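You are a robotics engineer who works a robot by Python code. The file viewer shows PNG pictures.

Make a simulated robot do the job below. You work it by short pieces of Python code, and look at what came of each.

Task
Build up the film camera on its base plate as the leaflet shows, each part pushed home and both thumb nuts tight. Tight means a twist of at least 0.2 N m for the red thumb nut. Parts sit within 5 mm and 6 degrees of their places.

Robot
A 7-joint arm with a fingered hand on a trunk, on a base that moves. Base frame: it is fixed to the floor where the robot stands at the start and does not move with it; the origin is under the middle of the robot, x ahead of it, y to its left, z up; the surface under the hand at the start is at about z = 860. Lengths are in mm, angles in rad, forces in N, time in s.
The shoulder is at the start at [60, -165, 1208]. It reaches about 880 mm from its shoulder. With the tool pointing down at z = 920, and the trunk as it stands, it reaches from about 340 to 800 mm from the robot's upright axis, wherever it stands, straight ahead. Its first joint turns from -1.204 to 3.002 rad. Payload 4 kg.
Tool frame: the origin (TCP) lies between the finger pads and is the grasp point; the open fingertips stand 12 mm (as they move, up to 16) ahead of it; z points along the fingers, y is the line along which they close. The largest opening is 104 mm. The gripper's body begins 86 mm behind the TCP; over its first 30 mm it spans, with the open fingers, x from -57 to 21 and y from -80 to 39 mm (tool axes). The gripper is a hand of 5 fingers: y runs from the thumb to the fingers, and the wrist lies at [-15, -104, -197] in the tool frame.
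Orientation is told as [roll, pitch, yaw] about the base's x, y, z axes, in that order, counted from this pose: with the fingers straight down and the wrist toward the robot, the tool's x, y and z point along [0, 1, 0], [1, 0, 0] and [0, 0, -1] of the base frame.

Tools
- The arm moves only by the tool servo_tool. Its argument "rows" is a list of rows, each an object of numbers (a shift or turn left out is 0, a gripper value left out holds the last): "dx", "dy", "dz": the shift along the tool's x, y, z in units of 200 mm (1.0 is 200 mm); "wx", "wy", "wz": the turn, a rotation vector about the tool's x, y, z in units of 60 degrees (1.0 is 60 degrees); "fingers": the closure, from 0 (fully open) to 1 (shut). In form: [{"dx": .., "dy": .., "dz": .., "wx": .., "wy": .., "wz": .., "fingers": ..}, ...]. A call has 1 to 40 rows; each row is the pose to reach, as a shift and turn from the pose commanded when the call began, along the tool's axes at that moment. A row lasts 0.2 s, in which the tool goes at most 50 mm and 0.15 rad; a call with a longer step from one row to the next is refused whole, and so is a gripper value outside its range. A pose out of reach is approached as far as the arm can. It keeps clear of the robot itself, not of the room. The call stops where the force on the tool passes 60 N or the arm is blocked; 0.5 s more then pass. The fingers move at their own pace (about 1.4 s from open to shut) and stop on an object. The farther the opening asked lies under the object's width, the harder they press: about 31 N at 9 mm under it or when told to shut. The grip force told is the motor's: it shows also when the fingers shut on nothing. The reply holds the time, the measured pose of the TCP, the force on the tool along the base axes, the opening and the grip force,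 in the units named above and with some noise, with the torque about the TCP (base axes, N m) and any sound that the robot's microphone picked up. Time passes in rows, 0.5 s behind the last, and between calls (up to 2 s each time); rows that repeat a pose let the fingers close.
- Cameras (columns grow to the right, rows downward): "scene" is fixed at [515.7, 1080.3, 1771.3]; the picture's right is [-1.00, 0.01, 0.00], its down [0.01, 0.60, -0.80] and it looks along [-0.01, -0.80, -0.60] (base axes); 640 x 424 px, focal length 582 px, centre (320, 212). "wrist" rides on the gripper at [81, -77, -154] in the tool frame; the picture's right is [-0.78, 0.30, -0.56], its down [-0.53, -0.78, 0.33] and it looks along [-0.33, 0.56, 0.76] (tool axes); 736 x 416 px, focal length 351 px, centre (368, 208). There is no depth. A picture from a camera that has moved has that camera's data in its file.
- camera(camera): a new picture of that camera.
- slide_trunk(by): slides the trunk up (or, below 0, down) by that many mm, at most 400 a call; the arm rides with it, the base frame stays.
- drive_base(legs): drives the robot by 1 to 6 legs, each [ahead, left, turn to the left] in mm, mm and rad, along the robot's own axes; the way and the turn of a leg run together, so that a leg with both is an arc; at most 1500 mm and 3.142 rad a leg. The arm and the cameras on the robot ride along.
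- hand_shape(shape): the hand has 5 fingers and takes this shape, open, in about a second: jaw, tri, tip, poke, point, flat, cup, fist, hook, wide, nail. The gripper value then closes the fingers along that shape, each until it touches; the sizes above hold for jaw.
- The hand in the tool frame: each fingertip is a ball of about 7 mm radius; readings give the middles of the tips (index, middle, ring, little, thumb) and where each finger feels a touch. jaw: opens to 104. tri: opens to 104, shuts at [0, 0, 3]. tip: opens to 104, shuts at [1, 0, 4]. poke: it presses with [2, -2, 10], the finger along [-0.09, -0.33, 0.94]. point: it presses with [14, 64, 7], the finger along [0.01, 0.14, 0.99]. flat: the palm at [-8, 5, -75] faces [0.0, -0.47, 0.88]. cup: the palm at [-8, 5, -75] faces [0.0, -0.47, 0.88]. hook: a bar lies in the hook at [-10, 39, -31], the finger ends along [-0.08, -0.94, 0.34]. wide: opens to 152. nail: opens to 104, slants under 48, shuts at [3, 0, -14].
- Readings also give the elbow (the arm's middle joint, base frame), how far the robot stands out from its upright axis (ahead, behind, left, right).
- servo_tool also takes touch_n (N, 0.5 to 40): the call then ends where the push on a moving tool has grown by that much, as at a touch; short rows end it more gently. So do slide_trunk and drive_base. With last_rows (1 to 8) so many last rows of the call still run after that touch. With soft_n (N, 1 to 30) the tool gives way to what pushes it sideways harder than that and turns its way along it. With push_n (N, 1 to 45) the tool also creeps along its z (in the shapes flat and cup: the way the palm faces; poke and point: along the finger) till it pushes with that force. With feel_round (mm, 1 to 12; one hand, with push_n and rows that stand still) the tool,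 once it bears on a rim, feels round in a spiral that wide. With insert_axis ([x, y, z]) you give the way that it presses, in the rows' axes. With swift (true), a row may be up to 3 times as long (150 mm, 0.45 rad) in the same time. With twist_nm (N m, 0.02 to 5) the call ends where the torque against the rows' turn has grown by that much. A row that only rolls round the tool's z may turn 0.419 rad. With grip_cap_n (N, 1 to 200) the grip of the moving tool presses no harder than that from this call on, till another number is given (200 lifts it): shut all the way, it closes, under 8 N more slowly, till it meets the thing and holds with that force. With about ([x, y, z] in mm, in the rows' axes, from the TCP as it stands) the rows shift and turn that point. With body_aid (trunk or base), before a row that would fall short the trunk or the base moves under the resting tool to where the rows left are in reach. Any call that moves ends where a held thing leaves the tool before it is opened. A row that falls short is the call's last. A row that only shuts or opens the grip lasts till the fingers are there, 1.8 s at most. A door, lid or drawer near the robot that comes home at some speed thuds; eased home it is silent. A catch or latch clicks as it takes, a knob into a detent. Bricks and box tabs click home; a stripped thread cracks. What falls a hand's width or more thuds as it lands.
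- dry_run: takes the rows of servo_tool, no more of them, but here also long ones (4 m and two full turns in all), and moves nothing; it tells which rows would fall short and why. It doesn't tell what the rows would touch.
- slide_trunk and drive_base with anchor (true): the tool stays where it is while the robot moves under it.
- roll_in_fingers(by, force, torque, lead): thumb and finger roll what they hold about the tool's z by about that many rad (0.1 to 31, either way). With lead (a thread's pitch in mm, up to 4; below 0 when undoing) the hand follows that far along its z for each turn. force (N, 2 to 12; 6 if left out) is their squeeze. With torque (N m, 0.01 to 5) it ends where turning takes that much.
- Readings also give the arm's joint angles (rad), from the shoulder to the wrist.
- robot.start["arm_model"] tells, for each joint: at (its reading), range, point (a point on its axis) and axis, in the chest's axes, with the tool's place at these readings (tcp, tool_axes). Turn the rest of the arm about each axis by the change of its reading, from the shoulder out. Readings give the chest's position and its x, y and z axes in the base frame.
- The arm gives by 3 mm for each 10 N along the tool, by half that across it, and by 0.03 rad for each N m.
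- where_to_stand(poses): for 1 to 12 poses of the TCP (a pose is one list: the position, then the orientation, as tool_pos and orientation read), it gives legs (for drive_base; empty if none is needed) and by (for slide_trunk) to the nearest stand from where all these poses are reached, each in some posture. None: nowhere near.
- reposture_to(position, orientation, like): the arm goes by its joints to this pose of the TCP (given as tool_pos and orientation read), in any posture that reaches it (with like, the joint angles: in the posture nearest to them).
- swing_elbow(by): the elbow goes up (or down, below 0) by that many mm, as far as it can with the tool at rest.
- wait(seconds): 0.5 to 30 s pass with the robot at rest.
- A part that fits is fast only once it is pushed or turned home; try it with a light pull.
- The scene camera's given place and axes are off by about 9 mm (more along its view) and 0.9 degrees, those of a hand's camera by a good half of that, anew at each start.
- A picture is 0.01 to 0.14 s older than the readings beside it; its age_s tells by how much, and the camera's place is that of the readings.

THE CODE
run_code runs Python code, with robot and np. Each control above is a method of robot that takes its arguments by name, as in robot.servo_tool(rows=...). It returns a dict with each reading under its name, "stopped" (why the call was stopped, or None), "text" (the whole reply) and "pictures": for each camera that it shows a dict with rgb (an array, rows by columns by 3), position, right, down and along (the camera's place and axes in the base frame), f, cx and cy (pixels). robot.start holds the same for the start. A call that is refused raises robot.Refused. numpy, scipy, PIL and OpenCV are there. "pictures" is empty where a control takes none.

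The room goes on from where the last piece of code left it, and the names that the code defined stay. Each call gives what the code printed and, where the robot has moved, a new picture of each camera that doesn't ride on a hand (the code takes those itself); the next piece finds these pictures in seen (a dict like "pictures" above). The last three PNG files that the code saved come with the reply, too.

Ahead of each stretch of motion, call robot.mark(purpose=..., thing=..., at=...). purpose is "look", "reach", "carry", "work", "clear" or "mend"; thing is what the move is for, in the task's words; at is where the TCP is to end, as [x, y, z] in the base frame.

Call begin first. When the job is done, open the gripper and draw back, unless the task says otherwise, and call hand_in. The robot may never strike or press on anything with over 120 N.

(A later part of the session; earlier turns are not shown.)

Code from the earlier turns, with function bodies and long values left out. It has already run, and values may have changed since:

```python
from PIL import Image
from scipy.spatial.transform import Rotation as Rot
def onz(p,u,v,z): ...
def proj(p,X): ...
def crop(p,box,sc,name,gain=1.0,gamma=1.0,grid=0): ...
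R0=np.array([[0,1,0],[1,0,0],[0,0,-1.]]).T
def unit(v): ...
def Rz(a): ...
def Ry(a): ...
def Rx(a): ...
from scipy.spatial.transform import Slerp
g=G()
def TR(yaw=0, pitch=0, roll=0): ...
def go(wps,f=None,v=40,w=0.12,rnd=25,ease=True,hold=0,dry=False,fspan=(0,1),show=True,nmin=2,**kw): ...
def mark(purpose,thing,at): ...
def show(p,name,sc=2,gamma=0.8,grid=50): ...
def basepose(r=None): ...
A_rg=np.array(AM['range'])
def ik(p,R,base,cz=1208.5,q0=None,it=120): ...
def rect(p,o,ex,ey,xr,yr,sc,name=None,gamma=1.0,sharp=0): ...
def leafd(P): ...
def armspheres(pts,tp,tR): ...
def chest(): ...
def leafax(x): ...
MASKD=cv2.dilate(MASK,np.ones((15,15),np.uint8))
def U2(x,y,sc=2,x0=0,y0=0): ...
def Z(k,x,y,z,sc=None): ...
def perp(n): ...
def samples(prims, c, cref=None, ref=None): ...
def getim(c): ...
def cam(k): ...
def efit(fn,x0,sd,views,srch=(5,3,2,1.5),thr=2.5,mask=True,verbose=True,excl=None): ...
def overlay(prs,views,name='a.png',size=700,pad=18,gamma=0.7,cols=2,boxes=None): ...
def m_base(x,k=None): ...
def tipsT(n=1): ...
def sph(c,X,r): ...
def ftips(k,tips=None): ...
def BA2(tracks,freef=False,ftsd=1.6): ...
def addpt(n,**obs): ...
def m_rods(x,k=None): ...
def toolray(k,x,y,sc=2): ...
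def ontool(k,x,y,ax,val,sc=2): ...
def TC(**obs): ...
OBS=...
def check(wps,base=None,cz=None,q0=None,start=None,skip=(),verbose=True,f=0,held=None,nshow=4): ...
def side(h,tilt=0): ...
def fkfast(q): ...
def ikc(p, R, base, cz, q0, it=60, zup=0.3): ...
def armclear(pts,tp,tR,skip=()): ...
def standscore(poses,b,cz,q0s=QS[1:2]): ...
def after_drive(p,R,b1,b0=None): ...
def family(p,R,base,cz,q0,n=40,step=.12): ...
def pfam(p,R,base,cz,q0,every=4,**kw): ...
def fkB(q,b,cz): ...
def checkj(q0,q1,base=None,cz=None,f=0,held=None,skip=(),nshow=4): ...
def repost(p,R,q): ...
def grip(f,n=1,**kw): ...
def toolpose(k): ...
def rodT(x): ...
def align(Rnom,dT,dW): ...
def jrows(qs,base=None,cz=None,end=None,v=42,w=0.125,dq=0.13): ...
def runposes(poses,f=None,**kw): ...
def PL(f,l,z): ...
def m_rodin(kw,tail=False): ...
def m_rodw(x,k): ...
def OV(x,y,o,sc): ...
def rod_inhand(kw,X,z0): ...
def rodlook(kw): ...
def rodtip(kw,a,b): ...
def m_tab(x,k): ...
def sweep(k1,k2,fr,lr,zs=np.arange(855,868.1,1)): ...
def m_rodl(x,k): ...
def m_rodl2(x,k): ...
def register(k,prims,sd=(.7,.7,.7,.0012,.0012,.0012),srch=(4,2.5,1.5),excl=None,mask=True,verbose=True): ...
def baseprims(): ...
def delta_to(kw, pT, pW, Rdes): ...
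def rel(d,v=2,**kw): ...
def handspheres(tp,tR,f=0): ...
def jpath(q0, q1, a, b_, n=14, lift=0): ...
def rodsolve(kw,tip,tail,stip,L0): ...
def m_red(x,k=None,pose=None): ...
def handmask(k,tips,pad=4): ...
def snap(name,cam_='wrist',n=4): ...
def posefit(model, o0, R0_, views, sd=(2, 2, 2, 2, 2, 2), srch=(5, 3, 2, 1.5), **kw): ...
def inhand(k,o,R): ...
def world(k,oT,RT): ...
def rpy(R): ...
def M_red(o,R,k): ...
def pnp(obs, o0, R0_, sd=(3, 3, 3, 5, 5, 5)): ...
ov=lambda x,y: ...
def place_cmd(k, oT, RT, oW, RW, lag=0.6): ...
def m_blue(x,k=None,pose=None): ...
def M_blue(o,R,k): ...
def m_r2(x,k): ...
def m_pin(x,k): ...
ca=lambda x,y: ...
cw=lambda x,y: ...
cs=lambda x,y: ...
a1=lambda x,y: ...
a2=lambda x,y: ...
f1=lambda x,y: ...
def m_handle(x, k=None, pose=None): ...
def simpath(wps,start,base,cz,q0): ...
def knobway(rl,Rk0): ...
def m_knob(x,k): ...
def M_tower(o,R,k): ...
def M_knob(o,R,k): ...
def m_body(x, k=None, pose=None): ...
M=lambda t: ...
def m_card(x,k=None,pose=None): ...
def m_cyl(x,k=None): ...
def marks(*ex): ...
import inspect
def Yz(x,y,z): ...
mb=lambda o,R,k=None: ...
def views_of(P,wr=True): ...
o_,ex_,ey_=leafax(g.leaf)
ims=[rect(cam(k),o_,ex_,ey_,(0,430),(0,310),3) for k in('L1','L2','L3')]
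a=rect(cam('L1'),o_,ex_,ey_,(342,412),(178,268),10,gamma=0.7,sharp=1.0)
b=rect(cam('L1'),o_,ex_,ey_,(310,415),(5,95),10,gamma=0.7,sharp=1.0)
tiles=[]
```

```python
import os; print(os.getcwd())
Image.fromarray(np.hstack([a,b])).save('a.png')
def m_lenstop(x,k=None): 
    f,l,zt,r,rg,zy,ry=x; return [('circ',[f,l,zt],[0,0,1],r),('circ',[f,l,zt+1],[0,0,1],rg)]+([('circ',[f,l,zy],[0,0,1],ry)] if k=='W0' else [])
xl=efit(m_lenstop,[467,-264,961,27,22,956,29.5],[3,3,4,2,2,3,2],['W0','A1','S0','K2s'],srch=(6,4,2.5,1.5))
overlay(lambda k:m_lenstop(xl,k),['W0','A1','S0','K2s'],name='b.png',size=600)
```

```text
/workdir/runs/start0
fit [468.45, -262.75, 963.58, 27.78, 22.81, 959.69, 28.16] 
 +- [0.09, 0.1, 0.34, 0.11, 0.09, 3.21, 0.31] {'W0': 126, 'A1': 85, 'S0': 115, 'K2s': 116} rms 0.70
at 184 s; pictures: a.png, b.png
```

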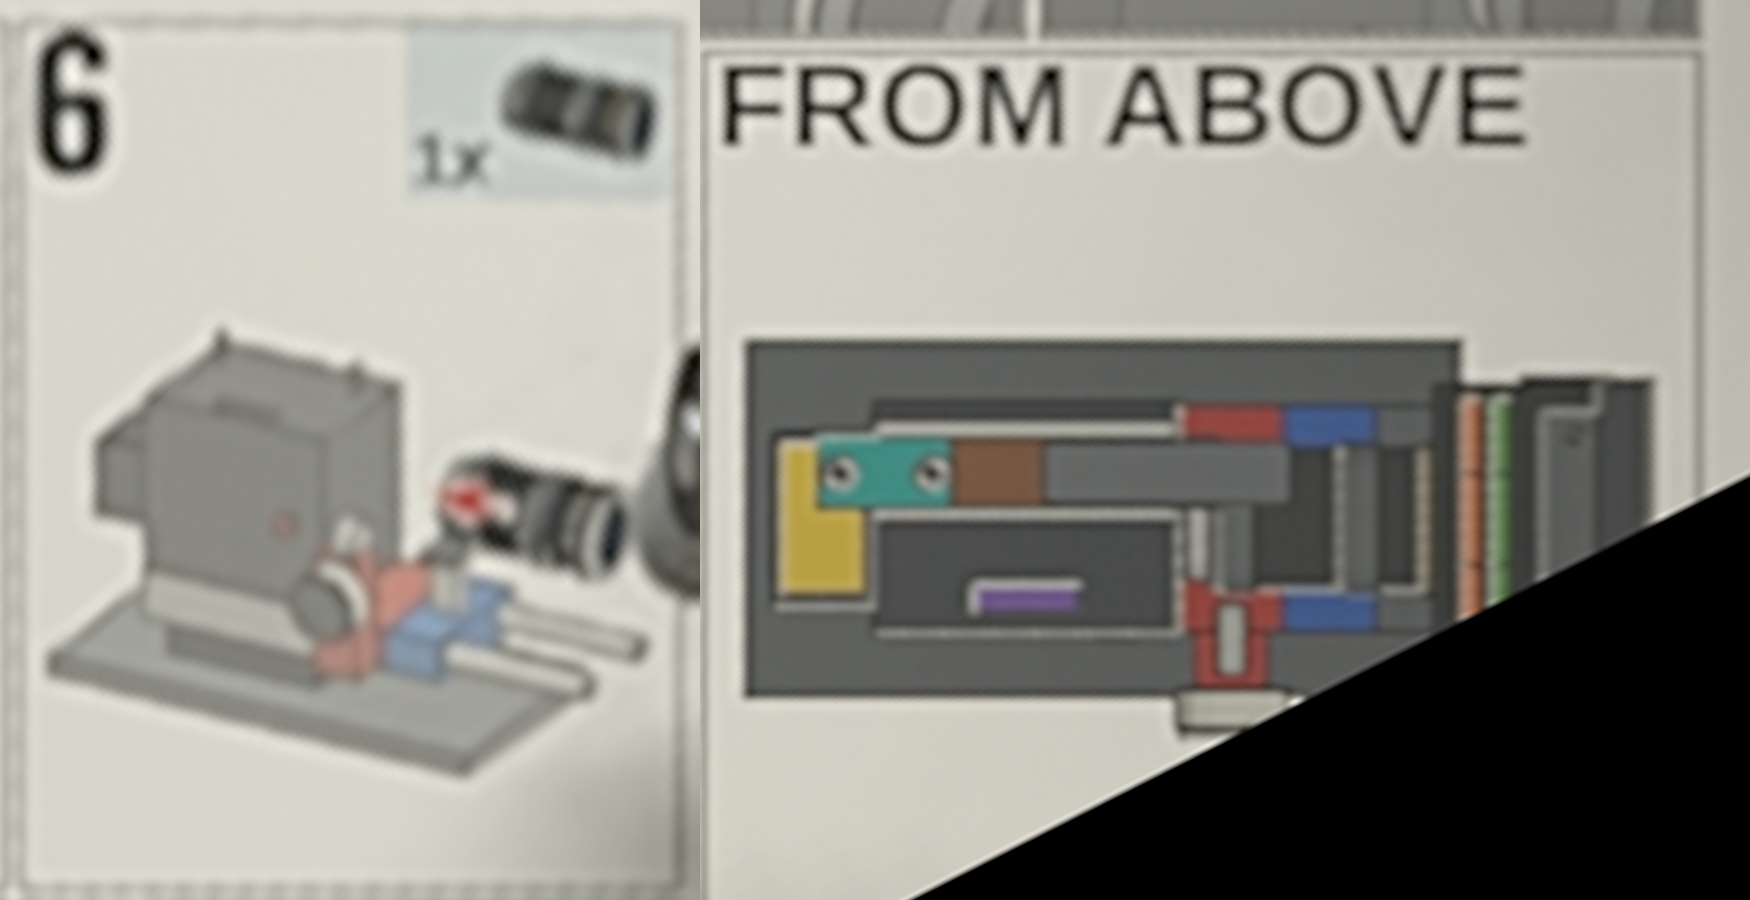

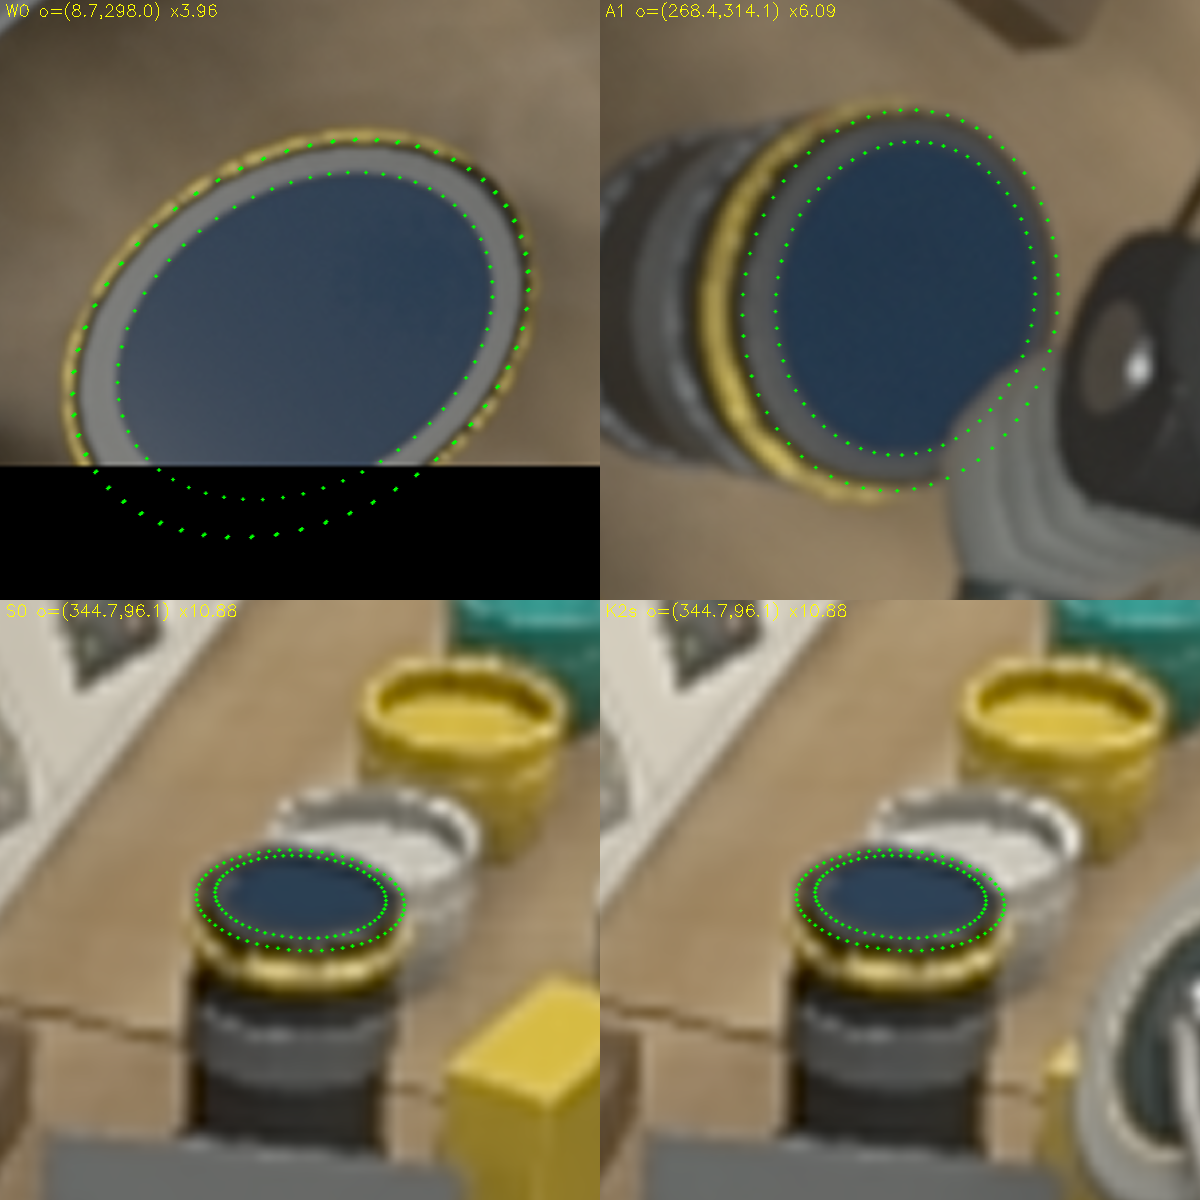

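```python
cS=cam('Y7s'); cA=cam('A1')
S12=lambda x,y:(x,y,12,335,115)
print('bat bottom',[onz(cS,*U2(*S12(*p)),860).round(1) for p in[(692,606),(808,520)]])
print('bat A1',TC(Y7s=S12(617,300),A1=(408,818,2,0,0)),TC(Y7s=S12(735,195),A1=(497,780,2,0,0)))
for z in(935,945,950): print(z,[onz(cS,*U2(*S12(*p)),z).round(1)[:2] for p in[(617,300),(728,335),(842,235),(735,195)]])
print('flag top',TC(Y7s=S12(172,368),A1=(542,560,2,0,0)),TC(Y7s=S12(640,405),A1=(428,771,2,0,0)))
print('flag low',TC(Y7s=S12(608,645),A1=(368,749,2,0,0)),'holes',TC(Y7s=S12(247,633),A1=(445,587,2,0,0)),TC(Y7s=S12(515,658),A1=(378,698,2,0,0)))
crop(cA,(150,260,290,416),7,'a.png',gamma=0.6); crop(cA,(20,200,170,330),8,'b.png',gamma=0.6)
print(views_of([417,-60,925]))
```

```text
bat bottom [array([ 389.4, -230.2,  860. ]), array([ 374. , -279.9,  860. ])]
bat A1 (array([ 385.8, -202. ,  960.6]), [7.8, 3.3]) (array([ 408.8, -217.5,  980.4]), [7.9, 3.2])
935 [array([ 417.4, -238.6]), array([ 388.2, -233.3]), array([ 376. , -290.6]), array([ 405.6, -299.3])]
945 [array([ 413.1, -221.7]), array([ 384.3, -216.4]), array([ 372.2, -273.1]), array([ 401.4, -281.7])]
950 [array([ 411. , -213.3]), array([ 382.3, -208. ]), array([ 370.3, -264.3]), array([ 399.4, -272.9])]
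flag top (array([ 508.8, -178.6,  927.3]), [0.1, 0.0]) (array([ 402.5, -203.2,  929.2]), [0.7, 0.2])
flag low (array([ 398.2, -183.4,  874.4]), [0.1, 0.0]) holes (array([ 479.2, -154.7,  874.3]), [0.1, 0.0]) (array([ 417.6, -169.7,  874. ]), [0.3, 0.1])
[('A1', [100.0, 266.0], 384, ''), ('Y1', [383.0, 339.0], 285, 'hand'), ('Y2', [420.0, 332.0], 254, 'hand'), ('Y3', [393.0, 339.0], 276, 'hand'), ('Y4', [371.0, 365.0], 291, 'hand')]
at 184 s; pictures: a.png, b.png
```

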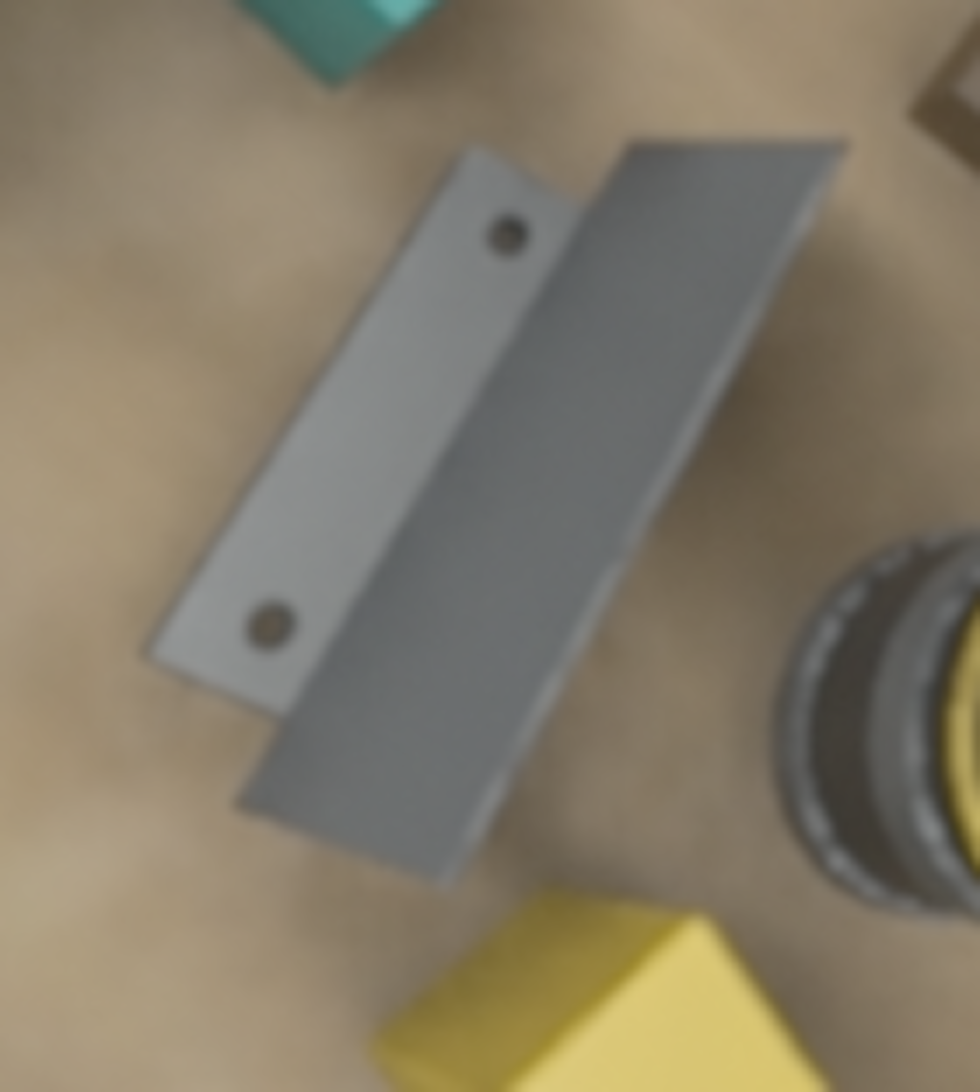

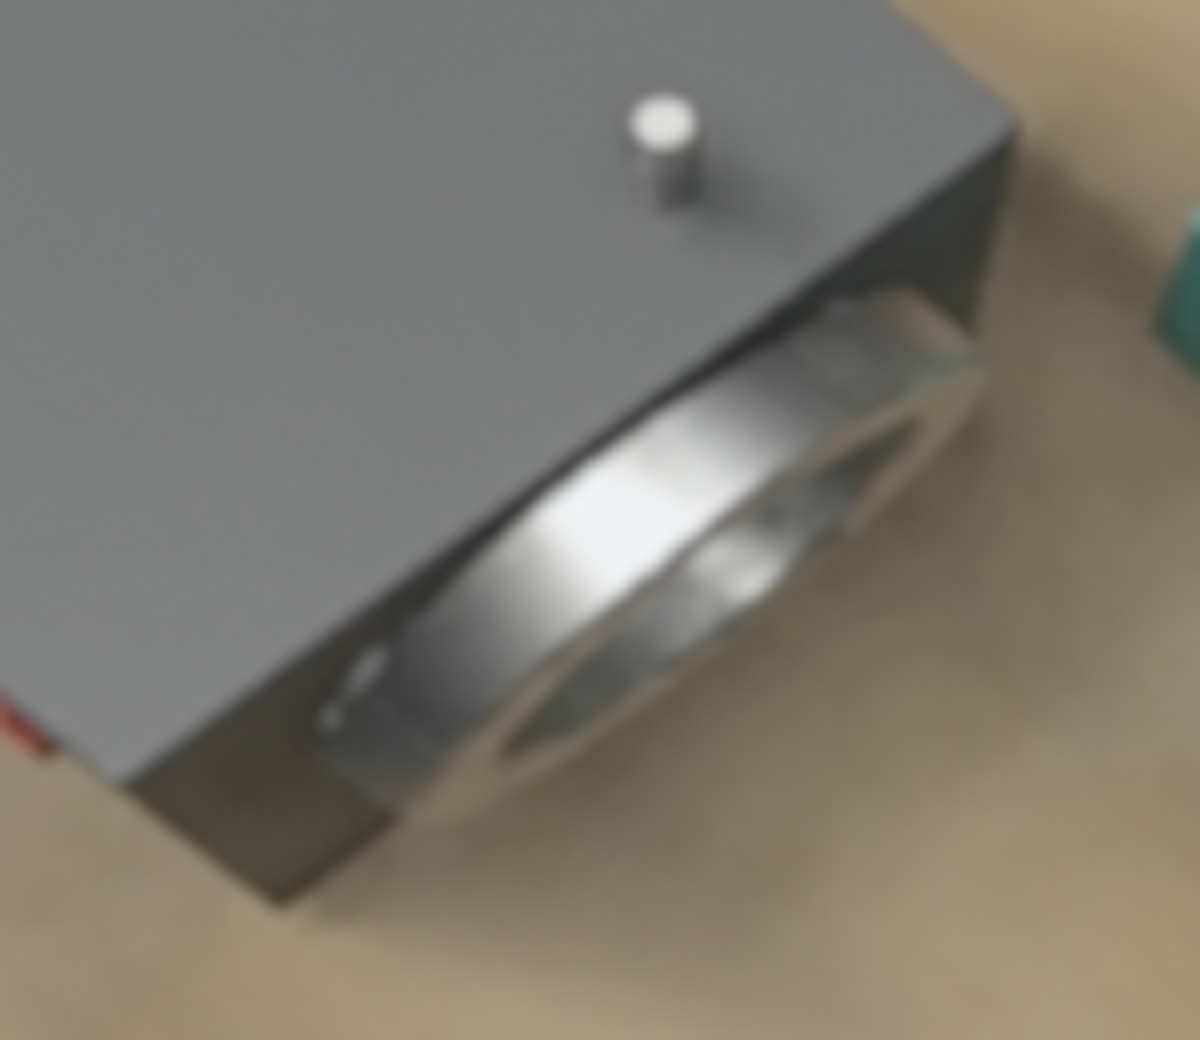

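```python
print(A_rg.round(2))
def boxd(P,bx):
    if len(bx)==4: P=(P-np.array(bx[0],float))@bx[1]; bx=bx[2:]
    lo,hi=np.array(bx[0],float),np.array(bx[1],float); d=np.maximum(lo-P,P-hi)
    return np.linalg.norm(np.maximum(d,0),axis=1)+np.minimum(d.max(1),0)
OBS['bat']=([396.8,-263.5,860],Rz(-12),[-15.5,-30,0],[15.5,30,77])
fd=unit(np.array([508.8-402.5,-178.6+203.2,0])); fyaw=np.degrees(np.arctan2(fd[1],fd[0])); print(fyaw)
OBS['flag']=([455.6,-190.9,928],Rz(fyaw)@Rx(20),[-55,-2,-58],[55,2,1]); OBS['flagb']=([448.4,-162.2,860],Rz(fyaw),[-43,-14,0],[43,12,14.5])
# mount ring in A1 (the body stood there then)
xA=efit(m_body,[417.1,1.5,.8,89.9,120,109.8,68,39.4,-41.4,-90.6,17.2,-45,45],[1,1,1,0,0,0,0,0,0,0,0,0,0],['A1'],srch=(3,2,1.5))
def m_ring(x,o,R): 
    dz,ro,ri,d=x; return [('cyl',o+R@[0,-60,dz],o+R@[0,-60-d,dz],ro),('circ',o+R@[0,-60-d,dz],R[:,1],ri)]
oA=np.array([xA[0],xA[1],860+xA[5]]); RA=Rz(xA[2])
xr=efit(lambda x,k:m_ring(x,oA,RA),[-46,32,23,12],[6,3,3,2],['A1'],srch=(4,2.5,1.5))
overlay(m_ring(xr,oA,RA),['A1'],size=900)
```

```text
[[-1.15  2.97]
 [-0.4   2.57]
 [-2.57  2.57]
 [ 0.03  2.51]
 [-2.86  2.86]
 [-2.01  2.01]
 [-3.    3.  ]]
13.030040433457668
fit [416.59, 1.76, 0.66, 89.9, 120.0, 109.8, 68.0, 39.4, -41.4, -90.6, 17.2, -45.0, 45.0] 
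 +- [0.13, 0.14, 0.15, 0.0, 0.0, 0.0, 0.0, 0.0, 0.0, 0.0, 0.0, 0.0, 0.0] {'A1': 178} rms 0.55
fit [-42.93, 33.38, 23.77, 11.44] 
 +- [1.19, 0.46, 0.41, 0.22] {'A1': 150} rms 0.64
at 184 s; pictures: a.png
```

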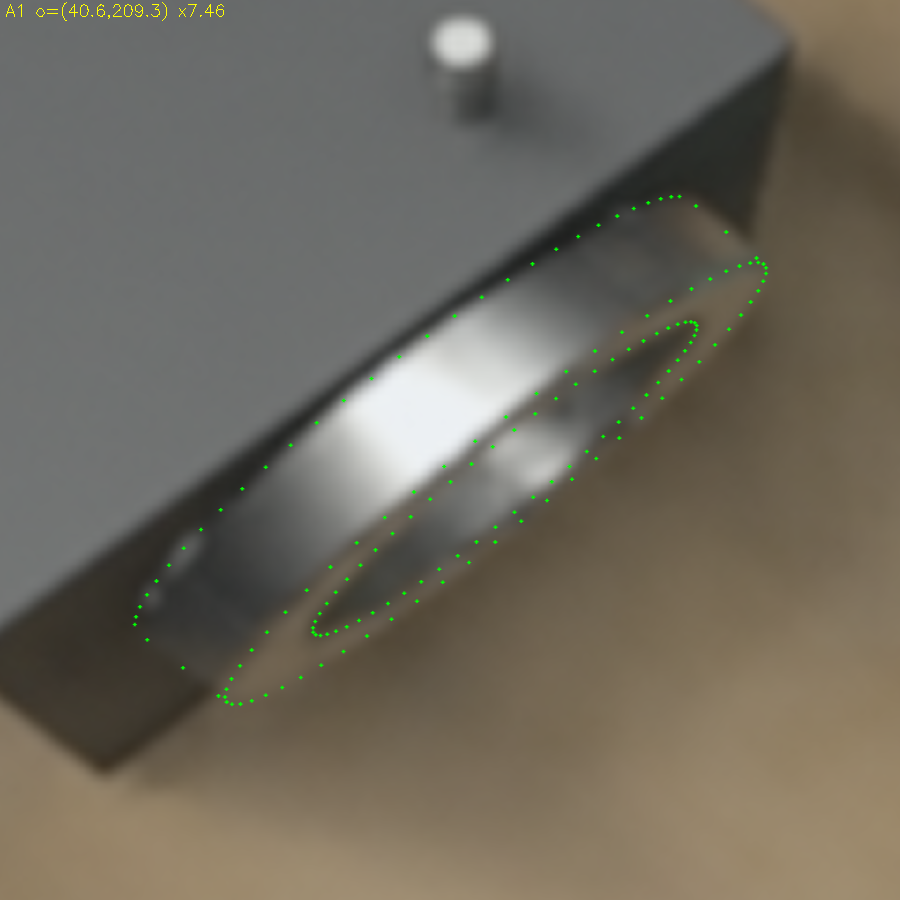

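```python
LN=np.array([468.4,-262.8,860.]); 
def cyld(P,a,b,r):
    a=np.array(a,float);b=np.array(b,float);L=np.linalg.norm(b-a);ax=(b-a)/L; t=(P-a)@ax; rr=np.linalg.norm(P-a-t[:,None]*ax,axis=1)
    d=np.c_[rr-r,np.maximum(-t,t-L)]; return np.linalg.norm(np.maximum(d,0),axis=1)+np.minimum(d.max(1),0)
def clear(tp,tR,f,skip=(),q0=None,base=None,cz=None,n=3):
    b=basepose() if base is None else base; cz=chest()[2] if cz is None else cz
    q,e,pts=ik(tp,tR,b,cz,g.q if q0 is None else q0); m=np.minimum(q-A_rg[:,0],A_rg[:,1]-q)
    out=[]
    for S in(handspheres(tp,tR,f),armspheres(pts,tp,tR)):
        out.append(sorted([(int(round(((leafd(S[:,:3]) if bx is None else boxd(S[:,:3],bx))-S[:,3]).min())),k) for k,bx in list(OBS.items())+[('leaflet',None)] if k not in skip])[:n])
    return q,round(e,3),round(m.min(),2),out
for al in(-35,-45,-55):
  for psi in(-50,-12,10,30,50,70):
    R=TR(psi,0,al); P=LN+[0,0,53]-R[:,2]*2.5
    q,e,m,o=clear(P,R,0.22,skip=('lens',),n=2); S=handspheres(P,R,0.22); S=np.r_[S[26:52],S[5:13],S[18:26],S[-4:]]
    print(al,psi,e,m,q.round(1),o,'lens',(cyld(S[:,:3],LN,LN+[0,0,104],29)-S[:,3]).min().round())
```

```text
-35 -50 0.0 0.36 [ 1.3  1.2 -1.6  1.5  0.7 -1.6  1.2] [[(11, 'flag'), (14, 'bat')], [(47, 'flag'), (52, 'teal')]] lens -12.0
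-35 -12 0.0 0.7 [ 1.2  1.5 -1.7  1.8  0.5 -1.2  0.9] [[(-3, 'bat'), (20, 'flag')], [(46, 'flag'), (47, 'bat')]] lens -12.0
-35 10 0.0 0.65 [ 1.2  1.6 -1.7  1.9  0.5 -0.8  0.6] [[(-6, 'bat'), (27, 'rack')], [(40, 'bat'), (48, 'flag')]] lens -12.0
-35 30 0.0 0.71 [ 1.2  1.7 -1.7  1.8  0.7 -0.4  0.2] [[(-5, 'bat'), (23, 'flag')], [(38, 'bat'), (53, 'flag')]] lens -12.0
-35 50 0.0 0.77 [ 1.1  1.7 -1.6  1.7  2.1 -0.2 -1.4] [[(0, 'bat'), (16, 'flag')], [(38, 'bat'), (63, 'flag')]] lens -12.0
-35 70 0.0 0.27 [ 1.5  1.7 -1.9  1.5  2.6 -0.6 -2.2] [[(11, 'bat'), (14, 'flag')], [(38, 'bat'), (76, 'flag')]] lens -12.0
-45 -50 0.0 0.26 [ 1.3  1.1 -1.7  1.4  0.7 -1.7  1.1] [[(7, 'flag'), (14, 'bat')], [(26, 'teal'), (35, 'flag')]] lens -13.0
-45 -12 0.0 0.69 [ 1.3  1.4 -1.8  1.8  0.4 -1.3  0.9] [[(-3, 'bat'), (13, 'flag')], [(35, 'flag'), (47, 'bat')]] lens -13.0
-45 10 0.0 0.61 [ 1.3  1.6 -1.8  1.9  0.2 -0.9  0.7] [[(-11, 'bat'), (19, 'flag')], [(35, 'bat'), (35, 'flag')]] lens -13.0
-45 30 0.0 0.63 [ 1.3  1.7 -1.8  1.9  0.2 -0.5  0.6] [[(-11, 'bat'), (15, 'flag')], [(28, 'bat'), (38, 'flag')]] lens -13.0
-45 50 0.0 0.76 [ 1.1  1.7 -1.7  1.8  0.4 -0.   0.1] [[(-6, 'bat'), (11, 'flag')], [(28, 'bat'), (49, 'flag')]] lens -13.0
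-45 70 0.0 0.77 [-0.   1.8 -0.8  1.5  0.6  0.5 -0.1] [[(3, 'bat'), (10, 'flag')], [(28, 'bat'), (65, 'flag')]] lens -13.0
-55 -50 0.0 0.18 [ 1.3  1.  -1.7  1.3  0.6 -1.8  1.1] [[(2, 'flag'), (8, 'filt')], [(4, 'teal'), (22, 'flag')]] lens -13.0
-55 -12 0.0 0.55 [ 1.3  1.3 -1.9  1.8  0.3 -1.5  0.9] [[(-3, 'bat'), (5, 'flag')], [(24, 'flag'), (38, 'teal')]] lens -13.0
-55 10 0.0 0.59 [ 1.3  1.5 -1.9  1.9  0.  -1.1  0.8] [[(-15, 'bat'), (5, 'flag')], [(23, 'flag'), (32, 'bat')]] lens -13.0
-55 30 0.0 0.59 [ 1.3  1.7 -1.9  1.9 -0.2 -0.7  0.8] [[(-17, 'bat'), (5, 'flag')], [(18, 'bat'), (23, 'flag')]] lens -13.0
-55 50 0.0 0.32 [ 1.7  1.8 -2.2  1.8 -0.6 -0.2  0.9] [[(-12, 'bat'), (4, 'flag')], [(15, 'bat'), (36, 'flag')]] lens -13.0
-55 70 0.0 0.3 [ 1.7  1.8 -2.3  1.6  0.   0.4  0.1] [[(-7, 'bat'), (7, 'flag')], [(14, 'bat'), (55, 'flag')]] lens -13.0
at 184 s; pictures: none, as the robot has not moved
```

```python
MT=PL(0,0,66)   # middle of the mount, on the body's face
def Rlens(phi): return Ry(phi)@Rx(90)@R0
print(Rlens(90).round(2))
Pk=LN+[0,0,87.5]
qs={}
for psi in(-30,-50,-70,-90):
    q,e,m,o=clear(Pk,TR(psi),0.2,skip=('lens',),n=2); qs[psi]=q; print('pick',psi,e,m,q.round(2),o)
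for phi in(0,30,45,60,75,90):
    R=Rlens(phi); P=MT+[0,-87.5,0]
    q,e,m,o=clear(P,R,0.25,skip=('lens',),n=2,q0=qs[-50]); print('place',phi,e,m,q.round(2),o)
```

```text
[[ 1.  0. -0.]
 [ 0.  0.  1.]
 [ 0. -1. -0.]]
pick -30 0.0 0.77 [ 1.14  1.65 -1.42  1.75  0.99 -0.88  1.04] [[(2, 'bat'), (32, 'flag')], [(81, 'bat'), (101, 'flag')]]
pick -50 0.0 0.75 [ 1.14  1.58 -1.39  1.76  0.87 -1.15  1.42] [[(15, 'bat'), (23, 'flag')], [(81, 'bat'), (96, 'flag')]]
pick -70 0.0 0.58 [ 1.13  1.48 -1.35  1.71  0.85 -1.42  1.71] [[(19, 'flag'), (31, 'bat')], [(82, 'bat'), (93, 'flag')]]
pick -90 0.0 0.34 [ 1.12  1.37 -1.29  1.6   0.88 -1.66  1.96] [[(19, 'flag'), (47, 'bat')], [(86, 'bat'), (92, 'flag')]]
place 0 0.0 0.72 [ 0.48  0.93 -0.9   1.8   0.44  0.17  2.07] [[(16, 'rodF'), (28, 'rodN')], [(22, 'rodN'), (48, 'rodF')]]
place 30 0.0 0.63 [ 1.    1.07 -1.45  1.88  1.36 -0.02  1.83] [[(13, 'post'), (18, 'rodF')], [(43, 'rodN'), (66, 'rodF')]]
place 45 0.0 0.64 [ 0.99  1.07 -1.36  1.88  1.68 -0.26  1.75] [[(7, 'post'), (13, 'rodN')], [(53, 'rodN'), (72, 'rodF')]]
place 60 0.0 0.68 [ 1.    1.05 -1.3   1.83  1.81 -0.49  1.85] [[(5, 'post'), (16, 'rodN')], [(63, 'rodN'), (78, 'rodF')]]
place 75 0.0 0.75 [ 1.01  1.   -1.24  1.76  1.92 -0.71  1.97] [[(5, 'post'), (14, 'redP')], [(71, 'rodN'), (81, 'rodF')]]
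place 90 0.0 0.84 [ 1.02  0.95 -1.18  1.66  2.03 -0.93  2.09] [[(5, 'post'), (15, 'redP')], [(76, 'rodN'), (83, 'rodF')]]
at 184 s; pictures: none, as the robot has not moved
```

```python
Rk=TR(-60)
wa=[(g.cp+[0,-3,42],TR(0)),([500,230,1085],TR(-10)),([478,-170,1060],TR(-50)),(Pk+[0,0,45],Rk)]
check(wa,f=0.0,skip=('lens',))
go(wa,dry=True)
mark('reach','lens',Pk)
r=go(wa,v=45,rnd=40,f=0.2,fspan=(0.4,0.9))
snap('N1'); snap('N1s','scene'); show(cam('N1'),'a.png')
```

```text
ik err 0.000 margin (0.2, 6) q [ 1.22  1.55 -1.33  1.77  0.9  -1.38  1.5 ] elbow [  98. -271. 1224.]
    arm [('studs', 64, 22, 0.0), ('body', 67, 22, 0.0), ('ring', 86, 22, 0.0), ('tower', 123, 22, 0.0)]
    hand [('body', 1, 1, 0.0), ('studs', 8, 31, 0.0), ('ring', 37, 13, 0.1), ('bat', 54, 52, 0.97)]
20 rows: every row is in reach
fingertips at the last pose, as now bent (base frame): [[348.0, -479.0, 993.0], [330.0, -483.0, 992.0], [306.0, -419.0, 1052.0], [294.0, -419.0, 1058.0], [324.0, -363.0, 993.0]]
t 188.3 p [ 469.4 -261.9  995.7] rpy [  0.1  -0.2 -60.1] F [-0.2  0.4  0.6] T [-0.03 -0.02 -0.01] open 81.8 grip 0.1 | stop: None
    joints allow a turn about the tool's z of: [2.094, -3.665] | stops so far: 1
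at 188 s; pictures: scene, a.png
```

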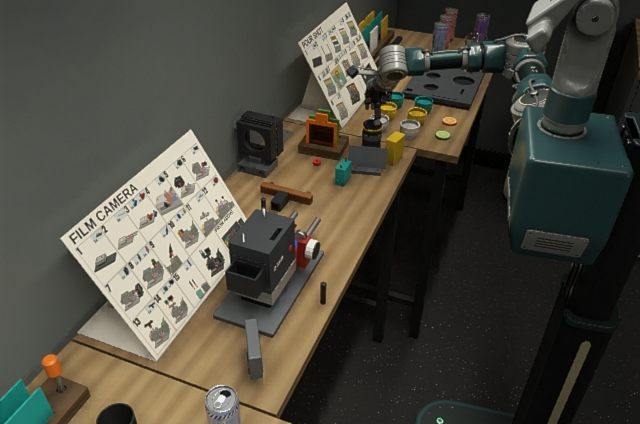

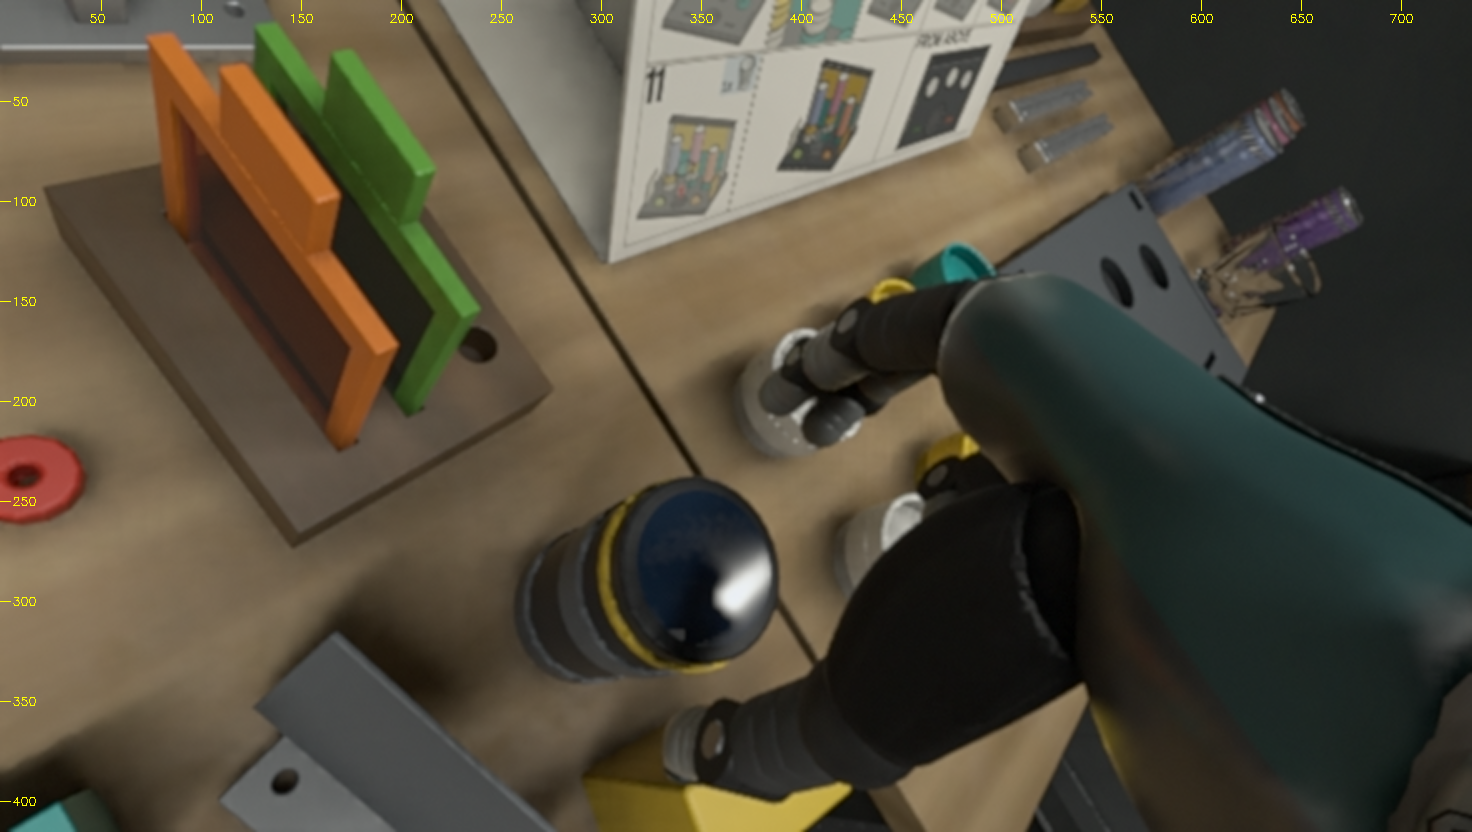

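```python
src=inspect.getsource(samples)
src=src.replace("        elif pr[0] in('cyl','sil'):","""        elif pr[0]=='arc':
            cc,n,r=np.array(pr[1],float),unit(pr[2]),pr[3]; v=C-cc; v=unit(v-n*(v@n)); w=np.cross(n,v); am=pr[4] if len(pr)>4 else 1.3
            for t in np.linspace(-am,am,int(np.clip(rp[3]*1.2,8,30))): P.append(cc+r*(v*np.cos(t)+w*np.sin(t)));Tn.append(-v*np.sin(t)+w*np.cos(t))
        elif pr[0] in('cyl','sil'):""")
exec(src,globals())
def m_lens(x,k=None,pose=None):
    # local z: from the bottom (0) to the glass
    f,l,H,rb,rg,y0,y1,ry,m0,m1,rm,q0,q1,rq=x; o=np.array([f,l,860.]); a=np.array([0,0,1.])
    if pose is not None: o,a=pose[0],pose[1][:,2]
    P=[('circ',o+a*H,a,rb),('arc',o+a*y0,a,ry,1.5),('arc',o+a*y1,a,rb,1.3),('arc',o+a*m0,a,rm),('arc',o+a*m1,a,rb),('arc',o+a*q0,a,rq,1.45),('arc',o+a*q1,a,rb),('sil',o+a*(q1+8),o+a*(m0-3),rb)]
    if k in('W0','A1','S0','K2s'): P+=[('circ',o+a*(H+1),a,rg)]
    if k=='W0': P=[P[0],P[-1],('circ',o+a*y1,a,ry)]
    if k in('S0','K2s'): P=P[:5]+P[-1:]
    return P
xl=efit(m_lens,[468.4,-262.8,103.6,27.5,22.8,91,96,29.5,62,77,29,12,26,29],[2,2,3,1,1,2,2,1,3,3,1,3,3,1],['N1','W0','A1','S0','K2s'],srch=(3,2,1.5,1.2))
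overlay(lambda k:m_lens(xl,k),['N1','A1','W0','K2s'],size=650)
```

```text
fit [468.49, -262.71, 103.9, 27.86, 22.79, 92.15, 99.0, 28.29, 62.77, 78.77, 30.05, 15.37, 29.21, 29.67] 
 +- [0.07, 0.09, 0.27, 0.09, 0.09, 0.52, 0.43, 0.12, 0.71, 0.47, 0.27, 1.76, 0.76, 0.41] {'N1': 178, 'W0': 128, 'A1': 250, 'S0': 226, 'K2s': 230} rms 0.65
at 188 s; pictures: a.png
```

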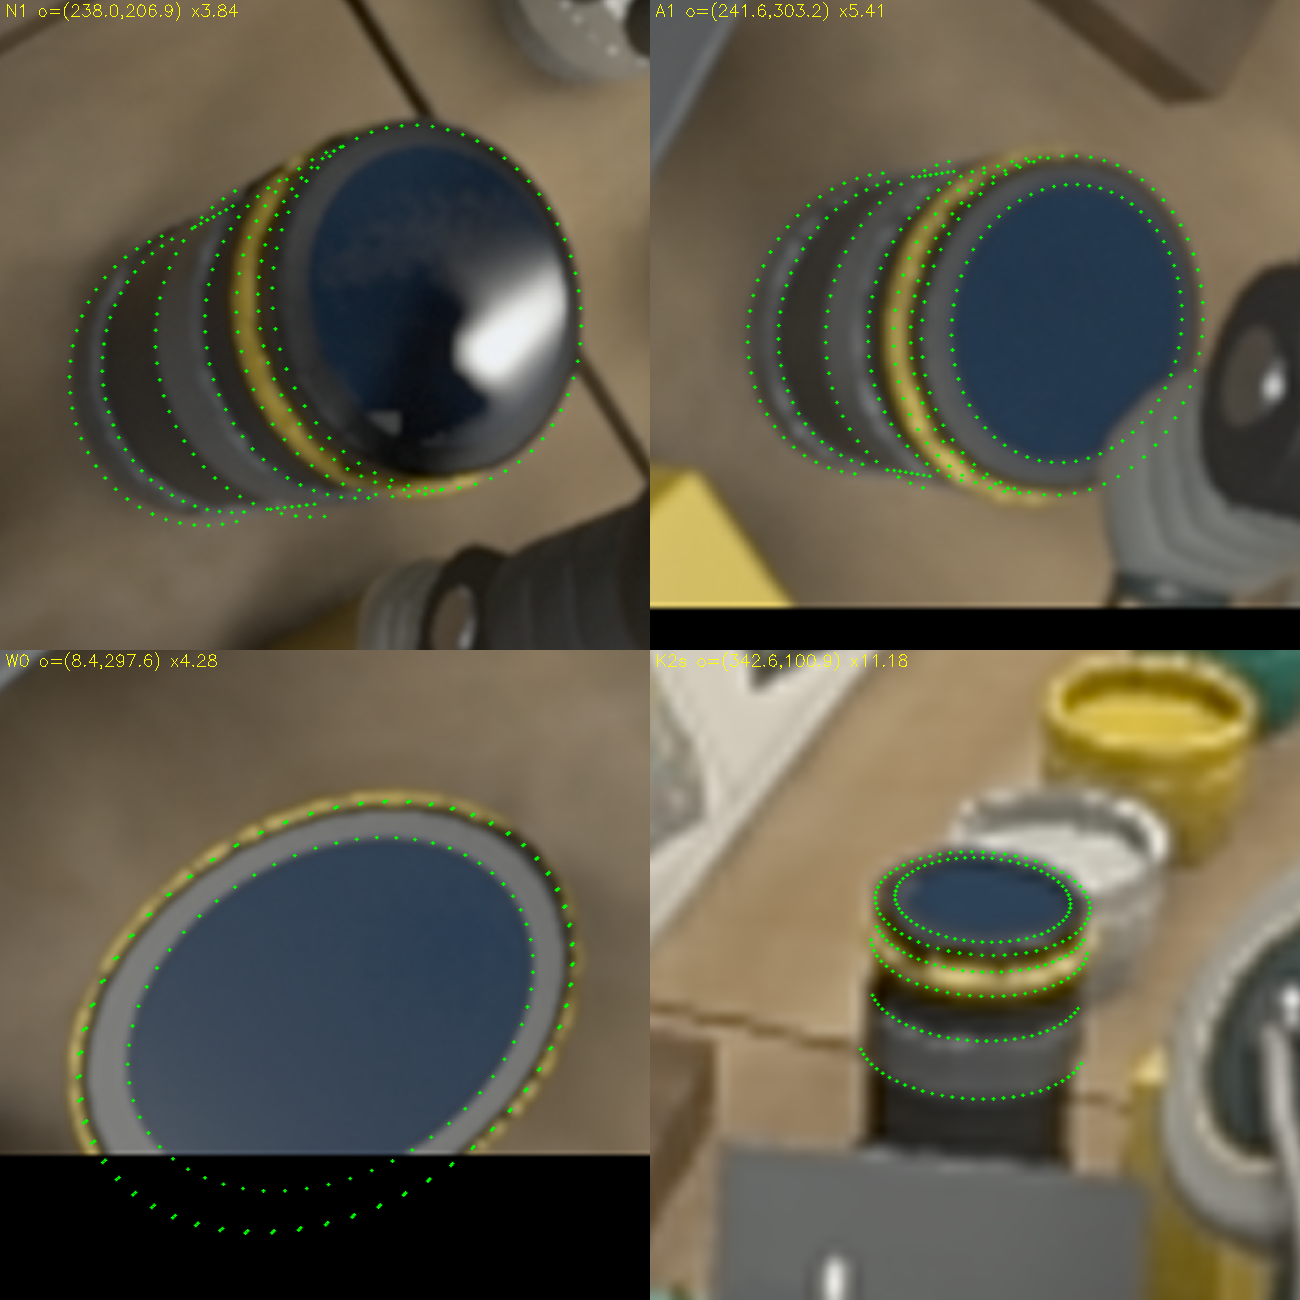

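```python
Pk=np.array([468.2,-262.9,947.0])
r=go((Pk,Rk),v=14,touch_n=6)
if not r['stopped']:
    r=grip(1.0,grip_cap_n=26); print(r['fingertips'])
snap('N2'); 
ml=lambda o,R,k=None: m_lens(xl,k,pose=(o,R))
o2,R2=posefit(ml,np.array([xl[0],xl[1],860.]),np.eye(3),['N2'],sd=(2,2,1,1,1,0.01)); print(o2,R2[:,2])
overlay(ml(o2,R2),['N2'],size=800)
```

```text
t 190.6 p [ 468.4 -261.7  948.2] rpy [  0.1  -0.1 -60.1] F [0.  0.2 0. ] T [ 0.01 -0.03  0.04] open 81.8 grip 0.1 | stop: None
    joints allow a turn about the tool's z of: [2.094, -3.665] | stops so far: 1
t 192.3 p [ 468.3 -261.7  948.2] rpy [  0.1  -0.2 -60.1] F [-0.3  0.1  0.1] T [ 0.04 -0.01  0.01] open 49.0 grip 26.3 | stop: None
    mean force: [0.19, -0.03, 0.14] | touch: [[8.3, 27.5, 4.4], [-7.5, 26.7, 2.9], -, -, [0.7, -27.3, 3.6]] | joints allow a turn about the tool's z of: [2.094, -3.665] | stops so far: 1
[[9.8, 31.3, 2.6], [-9.4, 32.2, 3.0], [-25.2, -7.8, -58.2], [-36.3, -7.6, -64.5], [-0.2, -32.3, 3.3]]
fit [-0.27, -1.26, -0.45, -0.43, 0.15, 0.0] 
 +- [0.28, 0.32, 0.75, 0.23, 0.2, 0.02] {'N2': 151} rms 0.68
[ 468.21067957 -263.96365212  859.54667907] [0.00257543 0.00750251 0.99996854]
at 192 s; pictures: scene, a.png
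```

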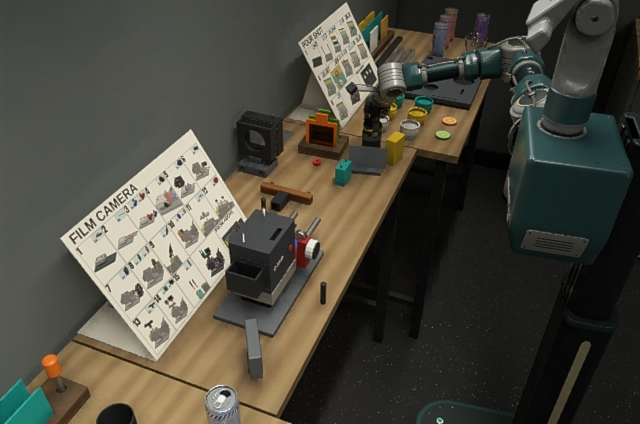

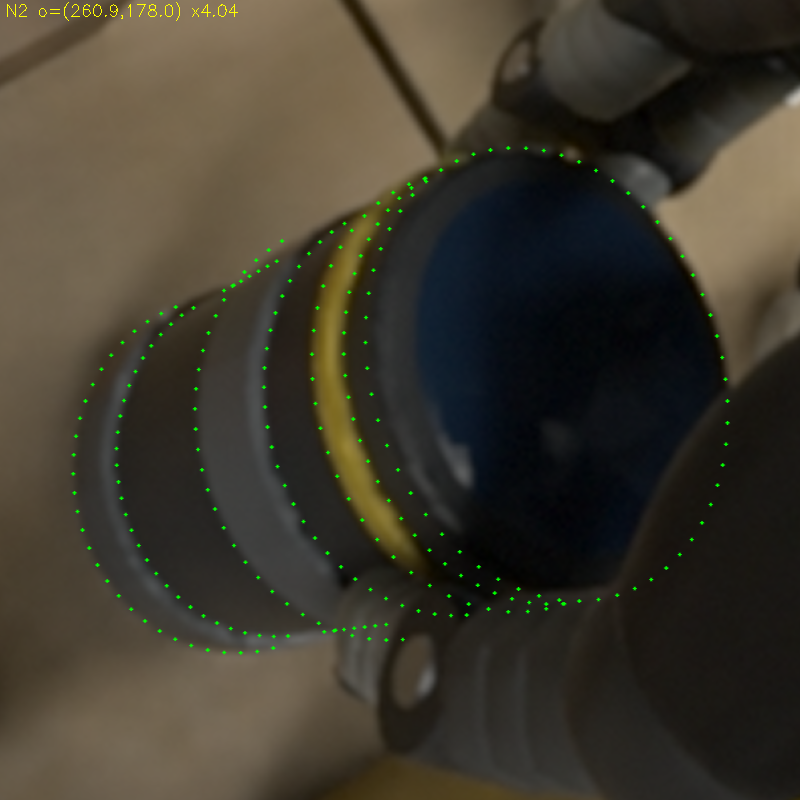

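```python
oTl,RTl=inhand('N2',np.array([xl[0],xl[1],860.]),np.eye(3)); print(oTl.round(1),RTl[:,2].round(3))
Rm=Rz(-0.1)@Rlens(85); Pm=MT-Rm@oTl; print(Pm)
sl_=Slerp([0,1],Rot.from_matrix([Rk,Rm])); S_=lambda t:sl_(t).as_matrix()
wl=[(Pk+[2,3,75],Rk),([478,-170,1065],S_(0.3)),([492,20,1055],S_(0.85)),([497,120,1022],Rm),(Pm+[0,-50,8],Rm)]
hl=[(0,0,z,30) for z in(12,35,58)]+[(x,y,85,4) for x,y in((20,0),(-20,0),(0,20),(0,-20))]
check(wl,held=hl,skip=('lens',),f=0.5)
go(wl,dry=True)
```

```text
[-0.8 -0.4 88.2] [ 0.001  0.004 -1.   ]
[498.31025627 237.2094249  995.74736623]
ik err 0.000 margin (0.36, 6) q [ 0.96  1.06 -1.11  1.68  2.07 -0.94  1.94] elbow [ 218. -202. 1131.]
    arm [('bat', 92, 22, 0.0), ('rodN', 102, 22, 0.97), ('flag', 104, 22, 0.0), ('rodF', 108, 22, 0.97)]
    hand [('bat', 30, 52, 0.0), ('rodF', 36, 5, 0.97), ('rodN', 36, 18, 0.97), ('flag', 38, 52, 0.0)]
    held [('post', 8, 2, 0.97), ('table', 9, 3, 0.0), ('tower', 21, 4, 0.97), ('bat', 24, 1, 0.0)]
20 rows: every row is in reach
fingertips at the last pose, as now bent (base frame): [[546.0, -20.0, 975.0], [529.0, -14.0, 972.0], [487.0, -63.0, 1010.0], [475.0, -64.0, 1010.0], [532.0, -15.0, 1037.0]]
at 192 s; pictures: scene
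```

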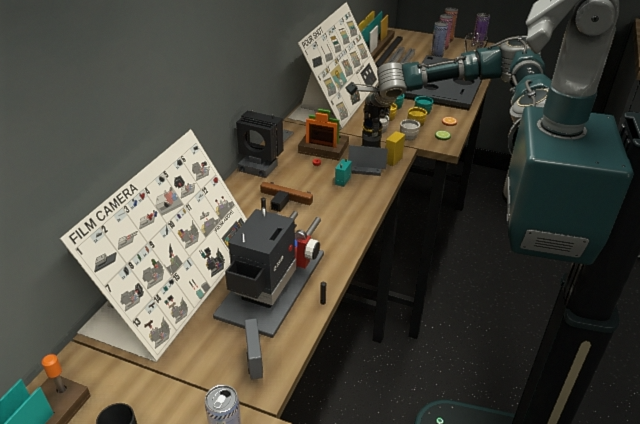

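```python
mark('carry','lens',Pm)
wl=[(Pk+[2,3,75],Rk),([478,-170,1065],S_(0.3)),([492,10,1055],S_(0.85)),([497,100,1022],Rm),(Pm+[0,-68,12],Rm)]
r=go(wl,v=38,w=0.11,rnd=35); print(r['fingertips'])
snap('N3'); snap('N3s','scene'); show(cam('N3'),'a.png')
```

```text
t 197.1 p [ 498.3  170.3 1005.9] rpy [90.  85.  -0.3] F [-0.2 -0.3 -3. ] T [-0.11 -0.    0.  ] open 43.3 grip 25.9 | stop: None
    touch: [[8.2, 28.1, 4.3], [-7.9, 27.2, 3.9], -, -, [1.5, -26.7, 3.4]] | joints allow a turn about the tool's z of: [1.745, -4.363] | stops so far: 1
[[9.8, 31.3, 2.6], [-9.1, 31.6, 3.6], [-25.2, -4.3, -65.8], [-37.3, -6.6, -71.7], [-0.2, -32.3, 3.3]]
at 197 s; pictures: scene, a.png
```

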